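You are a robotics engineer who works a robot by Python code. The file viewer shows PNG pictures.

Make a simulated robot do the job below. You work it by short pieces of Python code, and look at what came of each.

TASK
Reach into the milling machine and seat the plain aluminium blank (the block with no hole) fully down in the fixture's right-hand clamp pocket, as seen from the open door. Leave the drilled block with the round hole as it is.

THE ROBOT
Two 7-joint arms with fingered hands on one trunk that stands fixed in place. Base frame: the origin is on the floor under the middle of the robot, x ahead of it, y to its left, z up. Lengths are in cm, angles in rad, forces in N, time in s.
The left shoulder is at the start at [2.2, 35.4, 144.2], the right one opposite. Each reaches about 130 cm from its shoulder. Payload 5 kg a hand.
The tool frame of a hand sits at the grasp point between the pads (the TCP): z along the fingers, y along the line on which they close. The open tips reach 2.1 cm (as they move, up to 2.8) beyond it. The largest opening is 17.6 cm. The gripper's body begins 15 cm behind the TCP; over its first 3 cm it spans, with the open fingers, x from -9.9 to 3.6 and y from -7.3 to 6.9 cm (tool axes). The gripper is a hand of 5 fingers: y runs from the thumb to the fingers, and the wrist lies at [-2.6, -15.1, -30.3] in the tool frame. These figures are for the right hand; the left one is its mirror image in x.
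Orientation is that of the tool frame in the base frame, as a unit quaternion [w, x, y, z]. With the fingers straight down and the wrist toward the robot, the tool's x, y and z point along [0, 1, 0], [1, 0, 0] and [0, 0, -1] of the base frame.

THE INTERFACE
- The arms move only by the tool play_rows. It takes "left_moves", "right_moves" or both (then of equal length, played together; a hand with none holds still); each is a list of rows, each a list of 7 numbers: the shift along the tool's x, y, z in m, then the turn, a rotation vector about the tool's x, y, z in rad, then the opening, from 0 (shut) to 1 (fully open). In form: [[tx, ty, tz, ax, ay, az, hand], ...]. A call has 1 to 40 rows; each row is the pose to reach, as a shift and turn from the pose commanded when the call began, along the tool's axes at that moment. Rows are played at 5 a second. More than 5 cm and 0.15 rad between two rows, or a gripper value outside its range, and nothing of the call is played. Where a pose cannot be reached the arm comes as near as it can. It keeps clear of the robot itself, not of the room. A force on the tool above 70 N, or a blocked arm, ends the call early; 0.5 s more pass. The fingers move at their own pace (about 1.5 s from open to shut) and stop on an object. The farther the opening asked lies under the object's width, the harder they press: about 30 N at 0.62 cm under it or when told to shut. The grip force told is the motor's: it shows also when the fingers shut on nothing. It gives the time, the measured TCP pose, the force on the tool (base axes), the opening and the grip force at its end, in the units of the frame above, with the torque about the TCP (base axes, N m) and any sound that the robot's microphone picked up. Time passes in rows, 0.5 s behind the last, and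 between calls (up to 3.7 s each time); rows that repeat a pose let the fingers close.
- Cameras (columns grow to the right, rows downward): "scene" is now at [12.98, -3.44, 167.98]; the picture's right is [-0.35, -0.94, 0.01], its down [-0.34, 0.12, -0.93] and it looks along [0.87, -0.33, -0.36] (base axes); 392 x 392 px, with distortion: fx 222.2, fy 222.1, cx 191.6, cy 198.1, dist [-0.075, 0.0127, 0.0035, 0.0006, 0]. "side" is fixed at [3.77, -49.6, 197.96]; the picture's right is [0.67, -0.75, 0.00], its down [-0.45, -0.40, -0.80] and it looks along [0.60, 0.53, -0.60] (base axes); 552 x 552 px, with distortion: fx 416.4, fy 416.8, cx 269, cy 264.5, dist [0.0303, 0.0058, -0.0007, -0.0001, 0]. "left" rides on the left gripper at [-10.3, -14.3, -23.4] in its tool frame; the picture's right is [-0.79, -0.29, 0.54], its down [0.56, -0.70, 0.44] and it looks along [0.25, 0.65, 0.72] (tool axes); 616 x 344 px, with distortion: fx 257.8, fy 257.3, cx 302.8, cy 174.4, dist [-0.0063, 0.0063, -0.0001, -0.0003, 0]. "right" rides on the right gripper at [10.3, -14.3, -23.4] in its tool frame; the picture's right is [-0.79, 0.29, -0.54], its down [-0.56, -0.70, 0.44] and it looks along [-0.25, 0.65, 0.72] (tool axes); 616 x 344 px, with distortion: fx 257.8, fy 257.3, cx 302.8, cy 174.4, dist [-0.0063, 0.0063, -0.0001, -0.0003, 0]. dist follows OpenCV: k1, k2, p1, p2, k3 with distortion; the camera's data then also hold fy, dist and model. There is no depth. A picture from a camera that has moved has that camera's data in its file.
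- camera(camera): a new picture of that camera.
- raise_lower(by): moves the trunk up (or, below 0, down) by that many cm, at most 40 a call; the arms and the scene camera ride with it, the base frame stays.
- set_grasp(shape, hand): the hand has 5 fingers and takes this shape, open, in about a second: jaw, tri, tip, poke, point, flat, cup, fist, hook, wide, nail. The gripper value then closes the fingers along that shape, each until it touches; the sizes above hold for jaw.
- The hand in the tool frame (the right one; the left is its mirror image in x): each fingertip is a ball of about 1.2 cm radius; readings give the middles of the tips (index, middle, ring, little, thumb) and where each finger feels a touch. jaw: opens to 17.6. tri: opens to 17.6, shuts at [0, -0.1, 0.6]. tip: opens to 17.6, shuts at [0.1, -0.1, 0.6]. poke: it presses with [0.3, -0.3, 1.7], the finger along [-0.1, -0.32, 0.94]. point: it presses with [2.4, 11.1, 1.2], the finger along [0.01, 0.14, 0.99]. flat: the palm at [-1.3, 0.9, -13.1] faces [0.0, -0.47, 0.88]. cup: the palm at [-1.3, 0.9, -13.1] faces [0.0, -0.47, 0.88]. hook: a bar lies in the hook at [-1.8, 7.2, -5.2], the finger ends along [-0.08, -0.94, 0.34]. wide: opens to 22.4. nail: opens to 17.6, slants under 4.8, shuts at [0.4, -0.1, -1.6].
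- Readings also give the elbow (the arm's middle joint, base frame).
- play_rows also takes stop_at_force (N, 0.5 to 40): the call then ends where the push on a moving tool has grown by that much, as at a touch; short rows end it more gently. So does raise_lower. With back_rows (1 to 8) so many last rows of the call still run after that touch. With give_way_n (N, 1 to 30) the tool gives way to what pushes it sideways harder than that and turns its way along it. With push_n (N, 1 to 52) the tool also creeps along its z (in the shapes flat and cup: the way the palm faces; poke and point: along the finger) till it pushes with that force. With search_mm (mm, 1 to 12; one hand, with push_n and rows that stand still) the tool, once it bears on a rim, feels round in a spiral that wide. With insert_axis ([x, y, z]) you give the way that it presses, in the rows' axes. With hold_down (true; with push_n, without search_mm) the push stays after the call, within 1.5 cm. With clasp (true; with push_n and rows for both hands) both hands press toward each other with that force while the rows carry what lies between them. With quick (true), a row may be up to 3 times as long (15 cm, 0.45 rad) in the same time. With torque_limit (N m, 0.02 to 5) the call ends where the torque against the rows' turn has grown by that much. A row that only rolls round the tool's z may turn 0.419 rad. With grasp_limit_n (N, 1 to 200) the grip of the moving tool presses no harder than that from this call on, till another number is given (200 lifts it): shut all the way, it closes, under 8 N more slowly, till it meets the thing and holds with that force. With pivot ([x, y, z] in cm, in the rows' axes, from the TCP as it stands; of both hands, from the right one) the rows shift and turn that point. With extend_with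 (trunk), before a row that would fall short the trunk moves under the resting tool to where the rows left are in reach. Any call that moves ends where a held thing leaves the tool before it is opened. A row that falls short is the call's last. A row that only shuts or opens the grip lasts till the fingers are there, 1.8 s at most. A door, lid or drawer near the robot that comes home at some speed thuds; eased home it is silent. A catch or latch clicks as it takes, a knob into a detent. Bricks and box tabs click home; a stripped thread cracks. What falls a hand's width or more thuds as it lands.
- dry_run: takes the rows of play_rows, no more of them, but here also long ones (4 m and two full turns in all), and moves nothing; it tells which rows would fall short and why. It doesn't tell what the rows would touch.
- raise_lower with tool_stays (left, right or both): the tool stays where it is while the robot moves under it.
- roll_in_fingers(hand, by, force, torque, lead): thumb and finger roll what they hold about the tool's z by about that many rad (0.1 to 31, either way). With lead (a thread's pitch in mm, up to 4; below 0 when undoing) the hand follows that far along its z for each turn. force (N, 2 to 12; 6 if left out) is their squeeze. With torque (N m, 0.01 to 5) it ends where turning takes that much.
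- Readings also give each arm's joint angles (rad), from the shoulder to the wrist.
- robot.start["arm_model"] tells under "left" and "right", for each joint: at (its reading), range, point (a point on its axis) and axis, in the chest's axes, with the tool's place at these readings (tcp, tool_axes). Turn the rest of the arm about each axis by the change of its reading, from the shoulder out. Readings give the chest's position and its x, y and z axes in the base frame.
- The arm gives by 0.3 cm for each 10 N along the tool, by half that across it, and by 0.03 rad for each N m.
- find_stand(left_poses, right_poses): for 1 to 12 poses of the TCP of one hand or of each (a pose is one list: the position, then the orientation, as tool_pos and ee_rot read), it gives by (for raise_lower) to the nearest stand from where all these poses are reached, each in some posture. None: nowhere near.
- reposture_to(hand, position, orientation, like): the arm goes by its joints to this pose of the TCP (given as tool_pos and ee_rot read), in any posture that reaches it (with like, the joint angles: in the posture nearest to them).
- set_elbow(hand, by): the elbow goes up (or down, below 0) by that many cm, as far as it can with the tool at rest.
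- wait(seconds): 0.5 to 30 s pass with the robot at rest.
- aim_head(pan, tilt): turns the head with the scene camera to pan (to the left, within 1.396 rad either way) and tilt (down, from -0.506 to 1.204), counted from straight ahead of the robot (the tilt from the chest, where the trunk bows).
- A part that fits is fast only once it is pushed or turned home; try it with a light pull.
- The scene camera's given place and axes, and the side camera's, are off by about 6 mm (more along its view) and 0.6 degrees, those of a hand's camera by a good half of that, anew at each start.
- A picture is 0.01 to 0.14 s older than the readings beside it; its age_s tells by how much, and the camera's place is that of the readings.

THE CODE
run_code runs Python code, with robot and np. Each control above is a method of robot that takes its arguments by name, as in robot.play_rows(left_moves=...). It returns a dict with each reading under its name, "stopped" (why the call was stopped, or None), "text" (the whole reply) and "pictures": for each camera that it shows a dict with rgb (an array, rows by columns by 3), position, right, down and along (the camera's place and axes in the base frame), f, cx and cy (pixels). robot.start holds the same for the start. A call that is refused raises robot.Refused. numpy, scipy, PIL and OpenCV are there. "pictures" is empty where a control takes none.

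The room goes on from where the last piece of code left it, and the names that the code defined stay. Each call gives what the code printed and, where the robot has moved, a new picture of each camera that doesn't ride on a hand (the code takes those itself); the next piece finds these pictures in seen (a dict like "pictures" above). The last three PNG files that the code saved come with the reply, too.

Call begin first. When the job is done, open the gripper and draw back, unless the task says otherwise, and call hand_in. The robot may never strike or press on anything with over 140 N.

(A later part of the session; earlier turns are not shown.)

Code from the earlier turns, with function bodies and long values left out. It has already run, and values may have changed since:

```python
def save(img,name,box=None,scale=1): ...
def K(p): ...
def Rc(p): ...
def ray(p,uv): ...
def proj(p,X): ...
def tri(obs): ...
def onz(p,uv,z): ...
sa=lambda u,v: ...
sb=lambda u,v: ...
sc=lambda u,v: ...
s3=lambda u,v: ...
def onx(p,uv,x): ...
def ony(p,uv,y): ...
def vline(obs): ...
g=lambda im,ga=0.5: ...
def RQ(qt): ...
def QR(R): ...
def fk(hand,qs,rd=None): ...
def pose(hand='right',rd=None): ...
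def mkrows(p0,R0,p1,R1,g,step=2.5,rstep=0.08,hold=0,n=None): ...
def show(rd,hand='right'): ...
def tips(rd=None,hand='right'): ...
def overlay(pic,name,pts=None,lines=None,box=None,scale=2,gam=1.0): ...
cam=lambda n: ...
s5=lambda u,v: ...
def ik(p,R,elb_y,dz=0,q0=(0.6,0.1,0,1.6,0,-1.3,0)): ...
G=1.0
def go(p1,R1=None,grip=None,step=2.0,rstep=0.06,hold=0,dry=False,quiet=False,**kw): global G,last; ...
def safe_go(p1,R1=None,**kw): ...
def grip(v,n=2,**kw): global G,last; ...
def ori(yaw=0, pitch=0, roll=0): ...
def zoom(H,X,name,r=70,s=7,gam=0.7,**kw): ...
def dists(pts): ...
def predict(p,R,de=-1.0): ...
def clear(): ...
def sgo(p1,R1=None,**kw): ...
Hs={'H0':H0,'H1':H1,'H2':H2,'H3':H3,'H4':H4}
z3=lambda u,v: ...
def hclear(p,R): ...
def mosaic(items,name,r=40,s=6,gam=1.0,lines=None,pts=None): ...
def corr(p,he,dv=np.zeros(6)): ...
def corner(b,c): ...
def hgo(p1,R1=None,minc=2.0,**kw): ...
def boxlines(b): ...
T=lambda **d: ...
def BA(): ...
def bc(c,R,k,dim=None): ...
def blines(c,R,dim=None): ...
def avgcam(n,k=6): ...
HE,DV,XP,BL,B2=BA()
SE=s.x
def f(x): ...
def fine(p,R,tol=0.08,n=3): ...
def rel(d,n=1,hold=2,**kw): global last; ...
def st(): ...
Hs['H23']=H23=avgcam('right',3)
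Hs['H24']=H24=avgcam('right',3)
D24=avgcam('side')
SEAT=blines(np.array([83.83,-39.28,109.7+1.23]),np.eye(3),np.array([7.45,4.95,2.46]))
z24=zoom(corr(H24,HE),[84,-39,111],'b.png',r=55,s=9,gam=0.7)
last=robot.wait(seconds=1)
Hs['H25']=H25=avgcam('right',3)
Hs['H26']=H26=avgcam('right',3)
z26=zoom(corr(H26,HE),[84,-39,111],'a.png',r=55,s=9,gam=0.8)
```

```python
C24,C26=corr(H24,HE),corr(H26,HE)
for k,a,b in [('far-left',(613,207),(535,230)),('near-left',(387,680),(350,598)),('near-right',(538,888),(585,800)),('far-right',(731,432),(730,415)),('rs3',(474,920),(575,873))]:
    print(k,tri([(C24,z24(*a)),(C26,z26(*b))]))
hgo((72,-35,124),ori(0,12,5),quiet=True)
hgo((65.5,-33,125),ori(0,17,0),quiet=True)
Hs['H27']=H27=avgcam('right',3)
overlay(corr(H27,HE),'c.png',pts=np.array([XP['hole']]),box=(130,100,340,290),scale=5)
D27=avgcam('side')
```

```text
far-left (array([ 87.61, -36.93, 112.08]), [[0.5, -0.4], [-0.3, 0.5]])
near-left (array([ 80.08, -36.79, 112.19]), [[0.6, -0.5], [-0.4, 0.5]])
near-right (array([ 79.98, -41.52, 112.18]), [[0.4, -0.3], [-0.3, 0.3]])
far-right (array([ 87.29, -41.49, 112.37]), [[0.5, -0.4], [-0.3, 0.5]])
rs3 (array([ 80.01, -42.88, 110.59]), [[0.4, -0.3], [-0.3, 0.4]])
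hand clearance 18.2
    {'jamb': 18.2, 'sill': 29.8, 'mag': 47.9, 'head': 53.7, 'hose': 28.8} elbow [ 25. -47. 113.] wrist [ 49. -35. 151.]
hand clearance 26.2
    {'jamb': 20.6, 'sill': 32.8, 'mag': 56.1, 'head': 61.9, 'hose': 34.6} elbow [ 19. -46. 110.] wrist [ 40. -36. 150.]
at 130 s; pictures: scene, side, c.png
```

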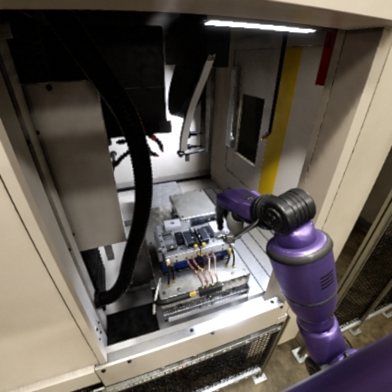

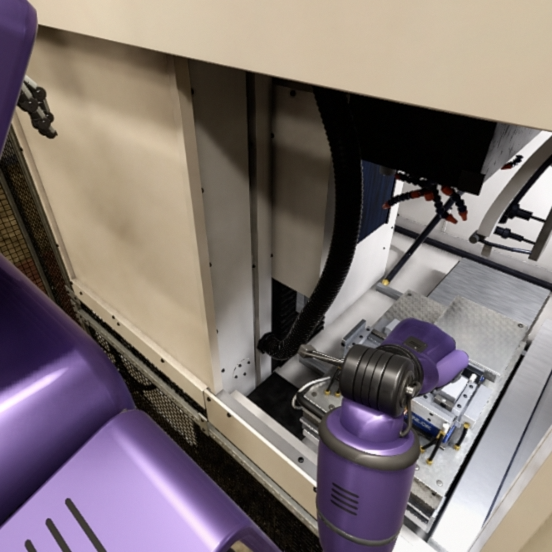

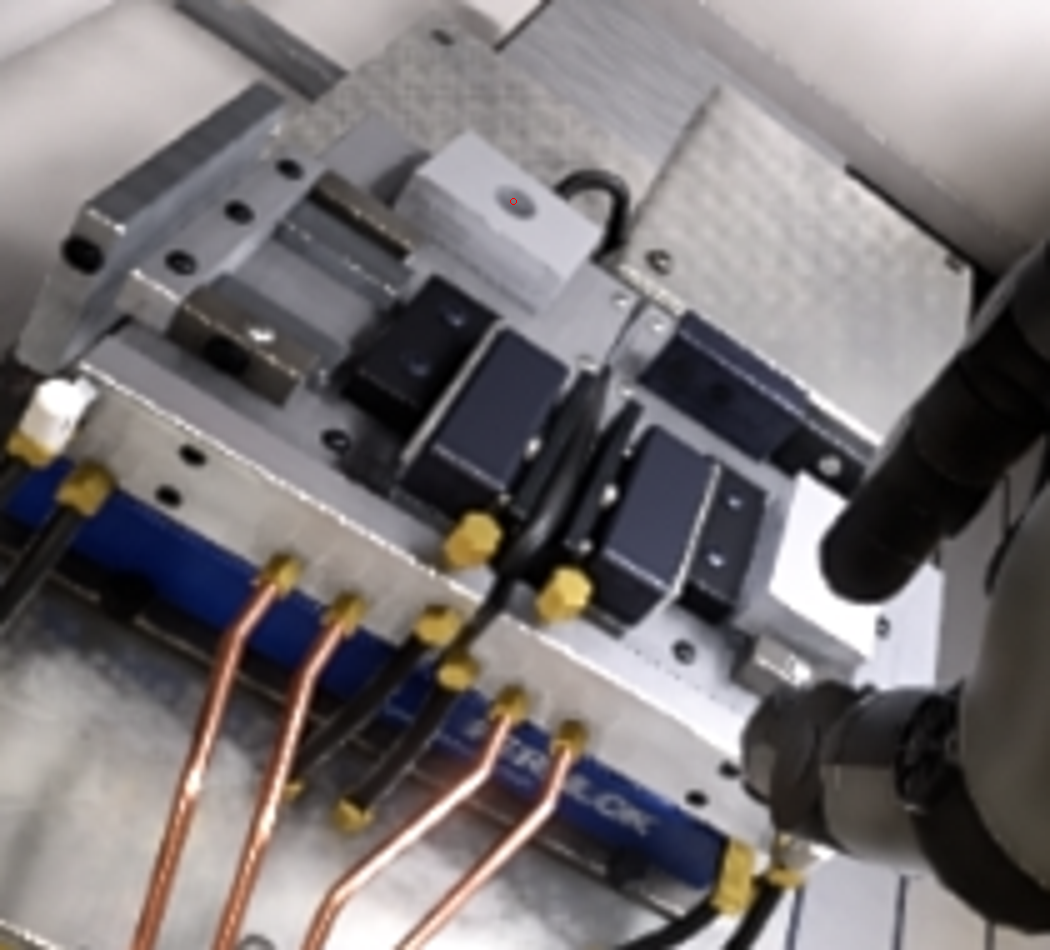

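```python
grip(0.6,3,grasp_limit_n=200)
last=robot.set_elbow(hand='right',by=27);clear();print(last['stopped'])
ok=sgo((60,-34,131),ori(0,7),quiet=True) and sgo((53,-34,143),ori(0,0),quiet=True) and sgo((44,-37,156),ori(0,0),quiet=True) and sgo((34,-42,163),ori(0,0),quiet=True)
if ok: grip(1.0,3)
show(last);print(tips().round(0))
```

```text
{'jamb': 14.5, 'sill': 50.3, 'mag': 56.2, 'head': 62.0, 'hose': 34.7} elbow [ 23. -77. 138.] wrist [ 40. -36. 150.]
None
    {'jamb': 14.2, 'sill': 52.9, 'mag': 58.2, 'head': 64.1, 'hose': 36.8} elbow [ 25. -77. 142.] wrist [ 39. -37. 160.]
    {'jamb': 14.9, 'sill': 62.9, 'mag': 61.7, 'head': 67.6, 'hose': 39.5} elbow [ 28. -78. 154.] wrist [ 36. -37. 174.]
    {'jamb': 23.2, 'sill': 75.1, 'mag': 71.2, 'head': 77.4, 'hose': 48.8} elbow [ 22. -80. 165.] wrist [ 26. -40. 187.]
    {'jamb': 31.4, 'sill': 77.1, 'mag': 81.4, 'head': 88.4, 'hose': 60.2} elbow [ 15. -83. 167.] wrist [ 16. -45. 194.]
stopped: None | t 148.8
   tool_pos [34.03, -41.95, 163.04];   ee_rot [-0.002, 0.706, 0.709, -0.001];   force [-0.5, -0.1, 0.0];   ft_torque [-0.02, 0.0, 0.03];   finger_gap 16.61;   grasp_force 0.1;   joint angles [2.105, 1.272, -0.827, 2.409, 2.042, -2.0, 1.227];   elbow [15.62, -82.12, 166.99];  chest [2.2, 0.01, 155.96] [0.9999, 0.0001, -0.0151]
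   ["right joints allow a turn about the tool's z of: [0.698, -2.443]"]
[[ 44. -42. 162.]
 [ 33. -44. 171.]
 [ 33. -46. 173.]
 [ 33. -48. 174.]
 [ 24. -42. 163.]]
at 149 s; pictures: scene, side
```

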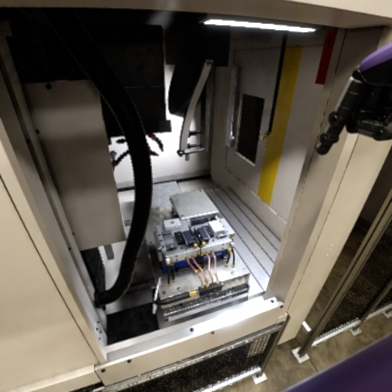

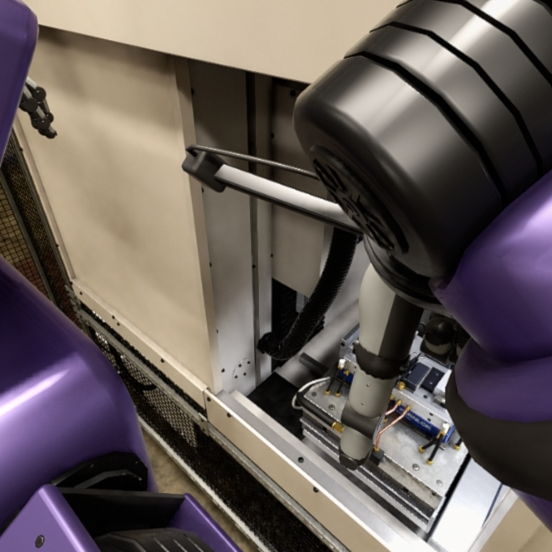

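```python
last=robot.wait(seconds=2)
SF=avgcam('scene',5)
zoom(SF,[88,-30,111],'a.png',r=50,s=9,gam=1)
HF=avgcam('right',3)
zoom(corr(HF,HE),[86,-32,111],'b.png',r=50,s=9,gam=1,lines=SEAT,pts=np.array([XP['hole']]))
```

```text
a.png (143, 177, 243, 277) 9
b.png (196, 89, 296, 189) 9
at 154 s; pictures: scene, side, a.png, b.png
```

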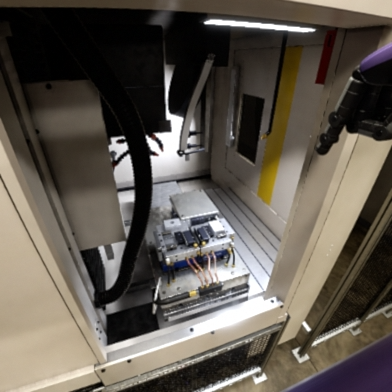

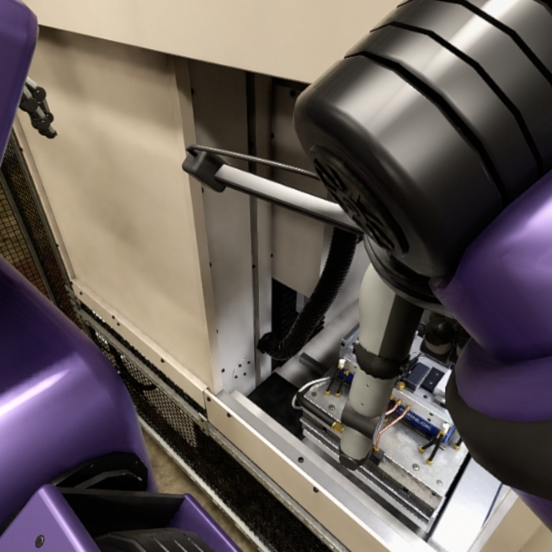

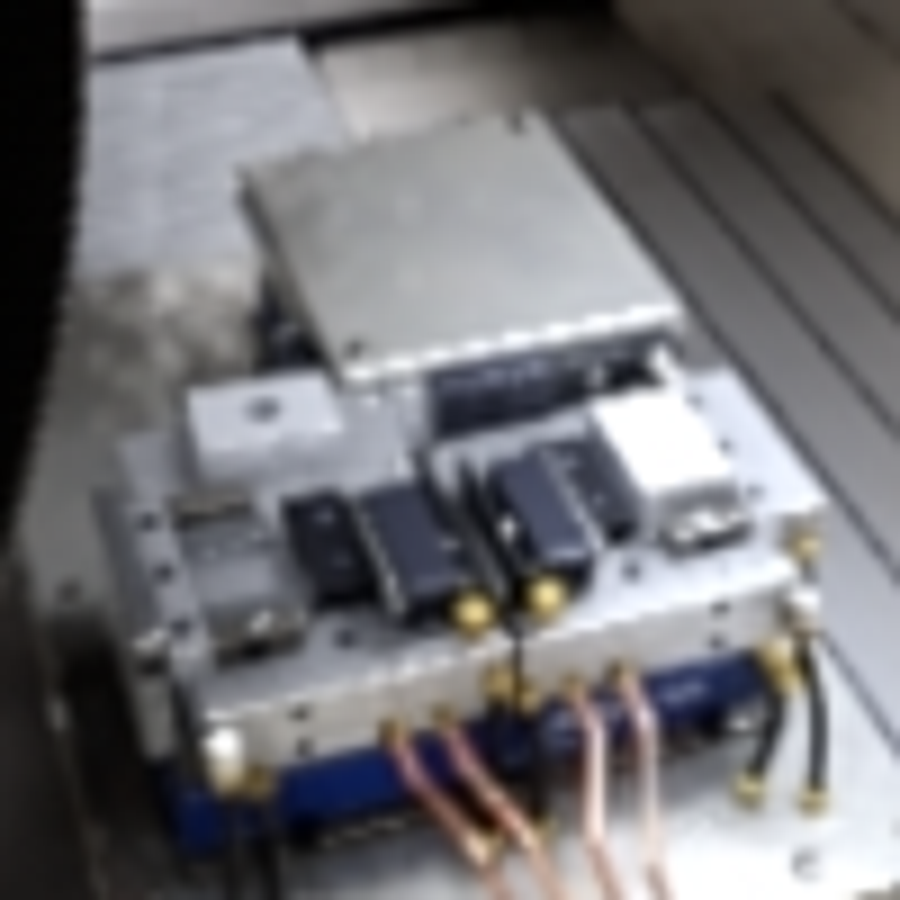

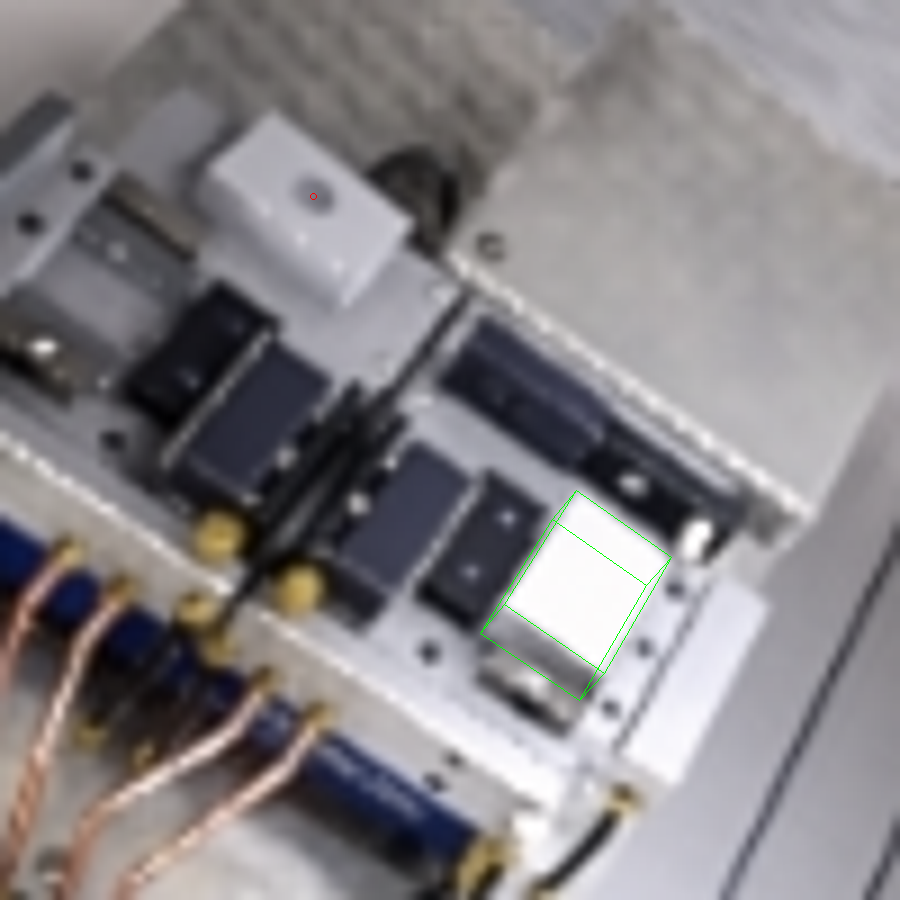

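Request:
hand_in()

```text
Handed in.
```

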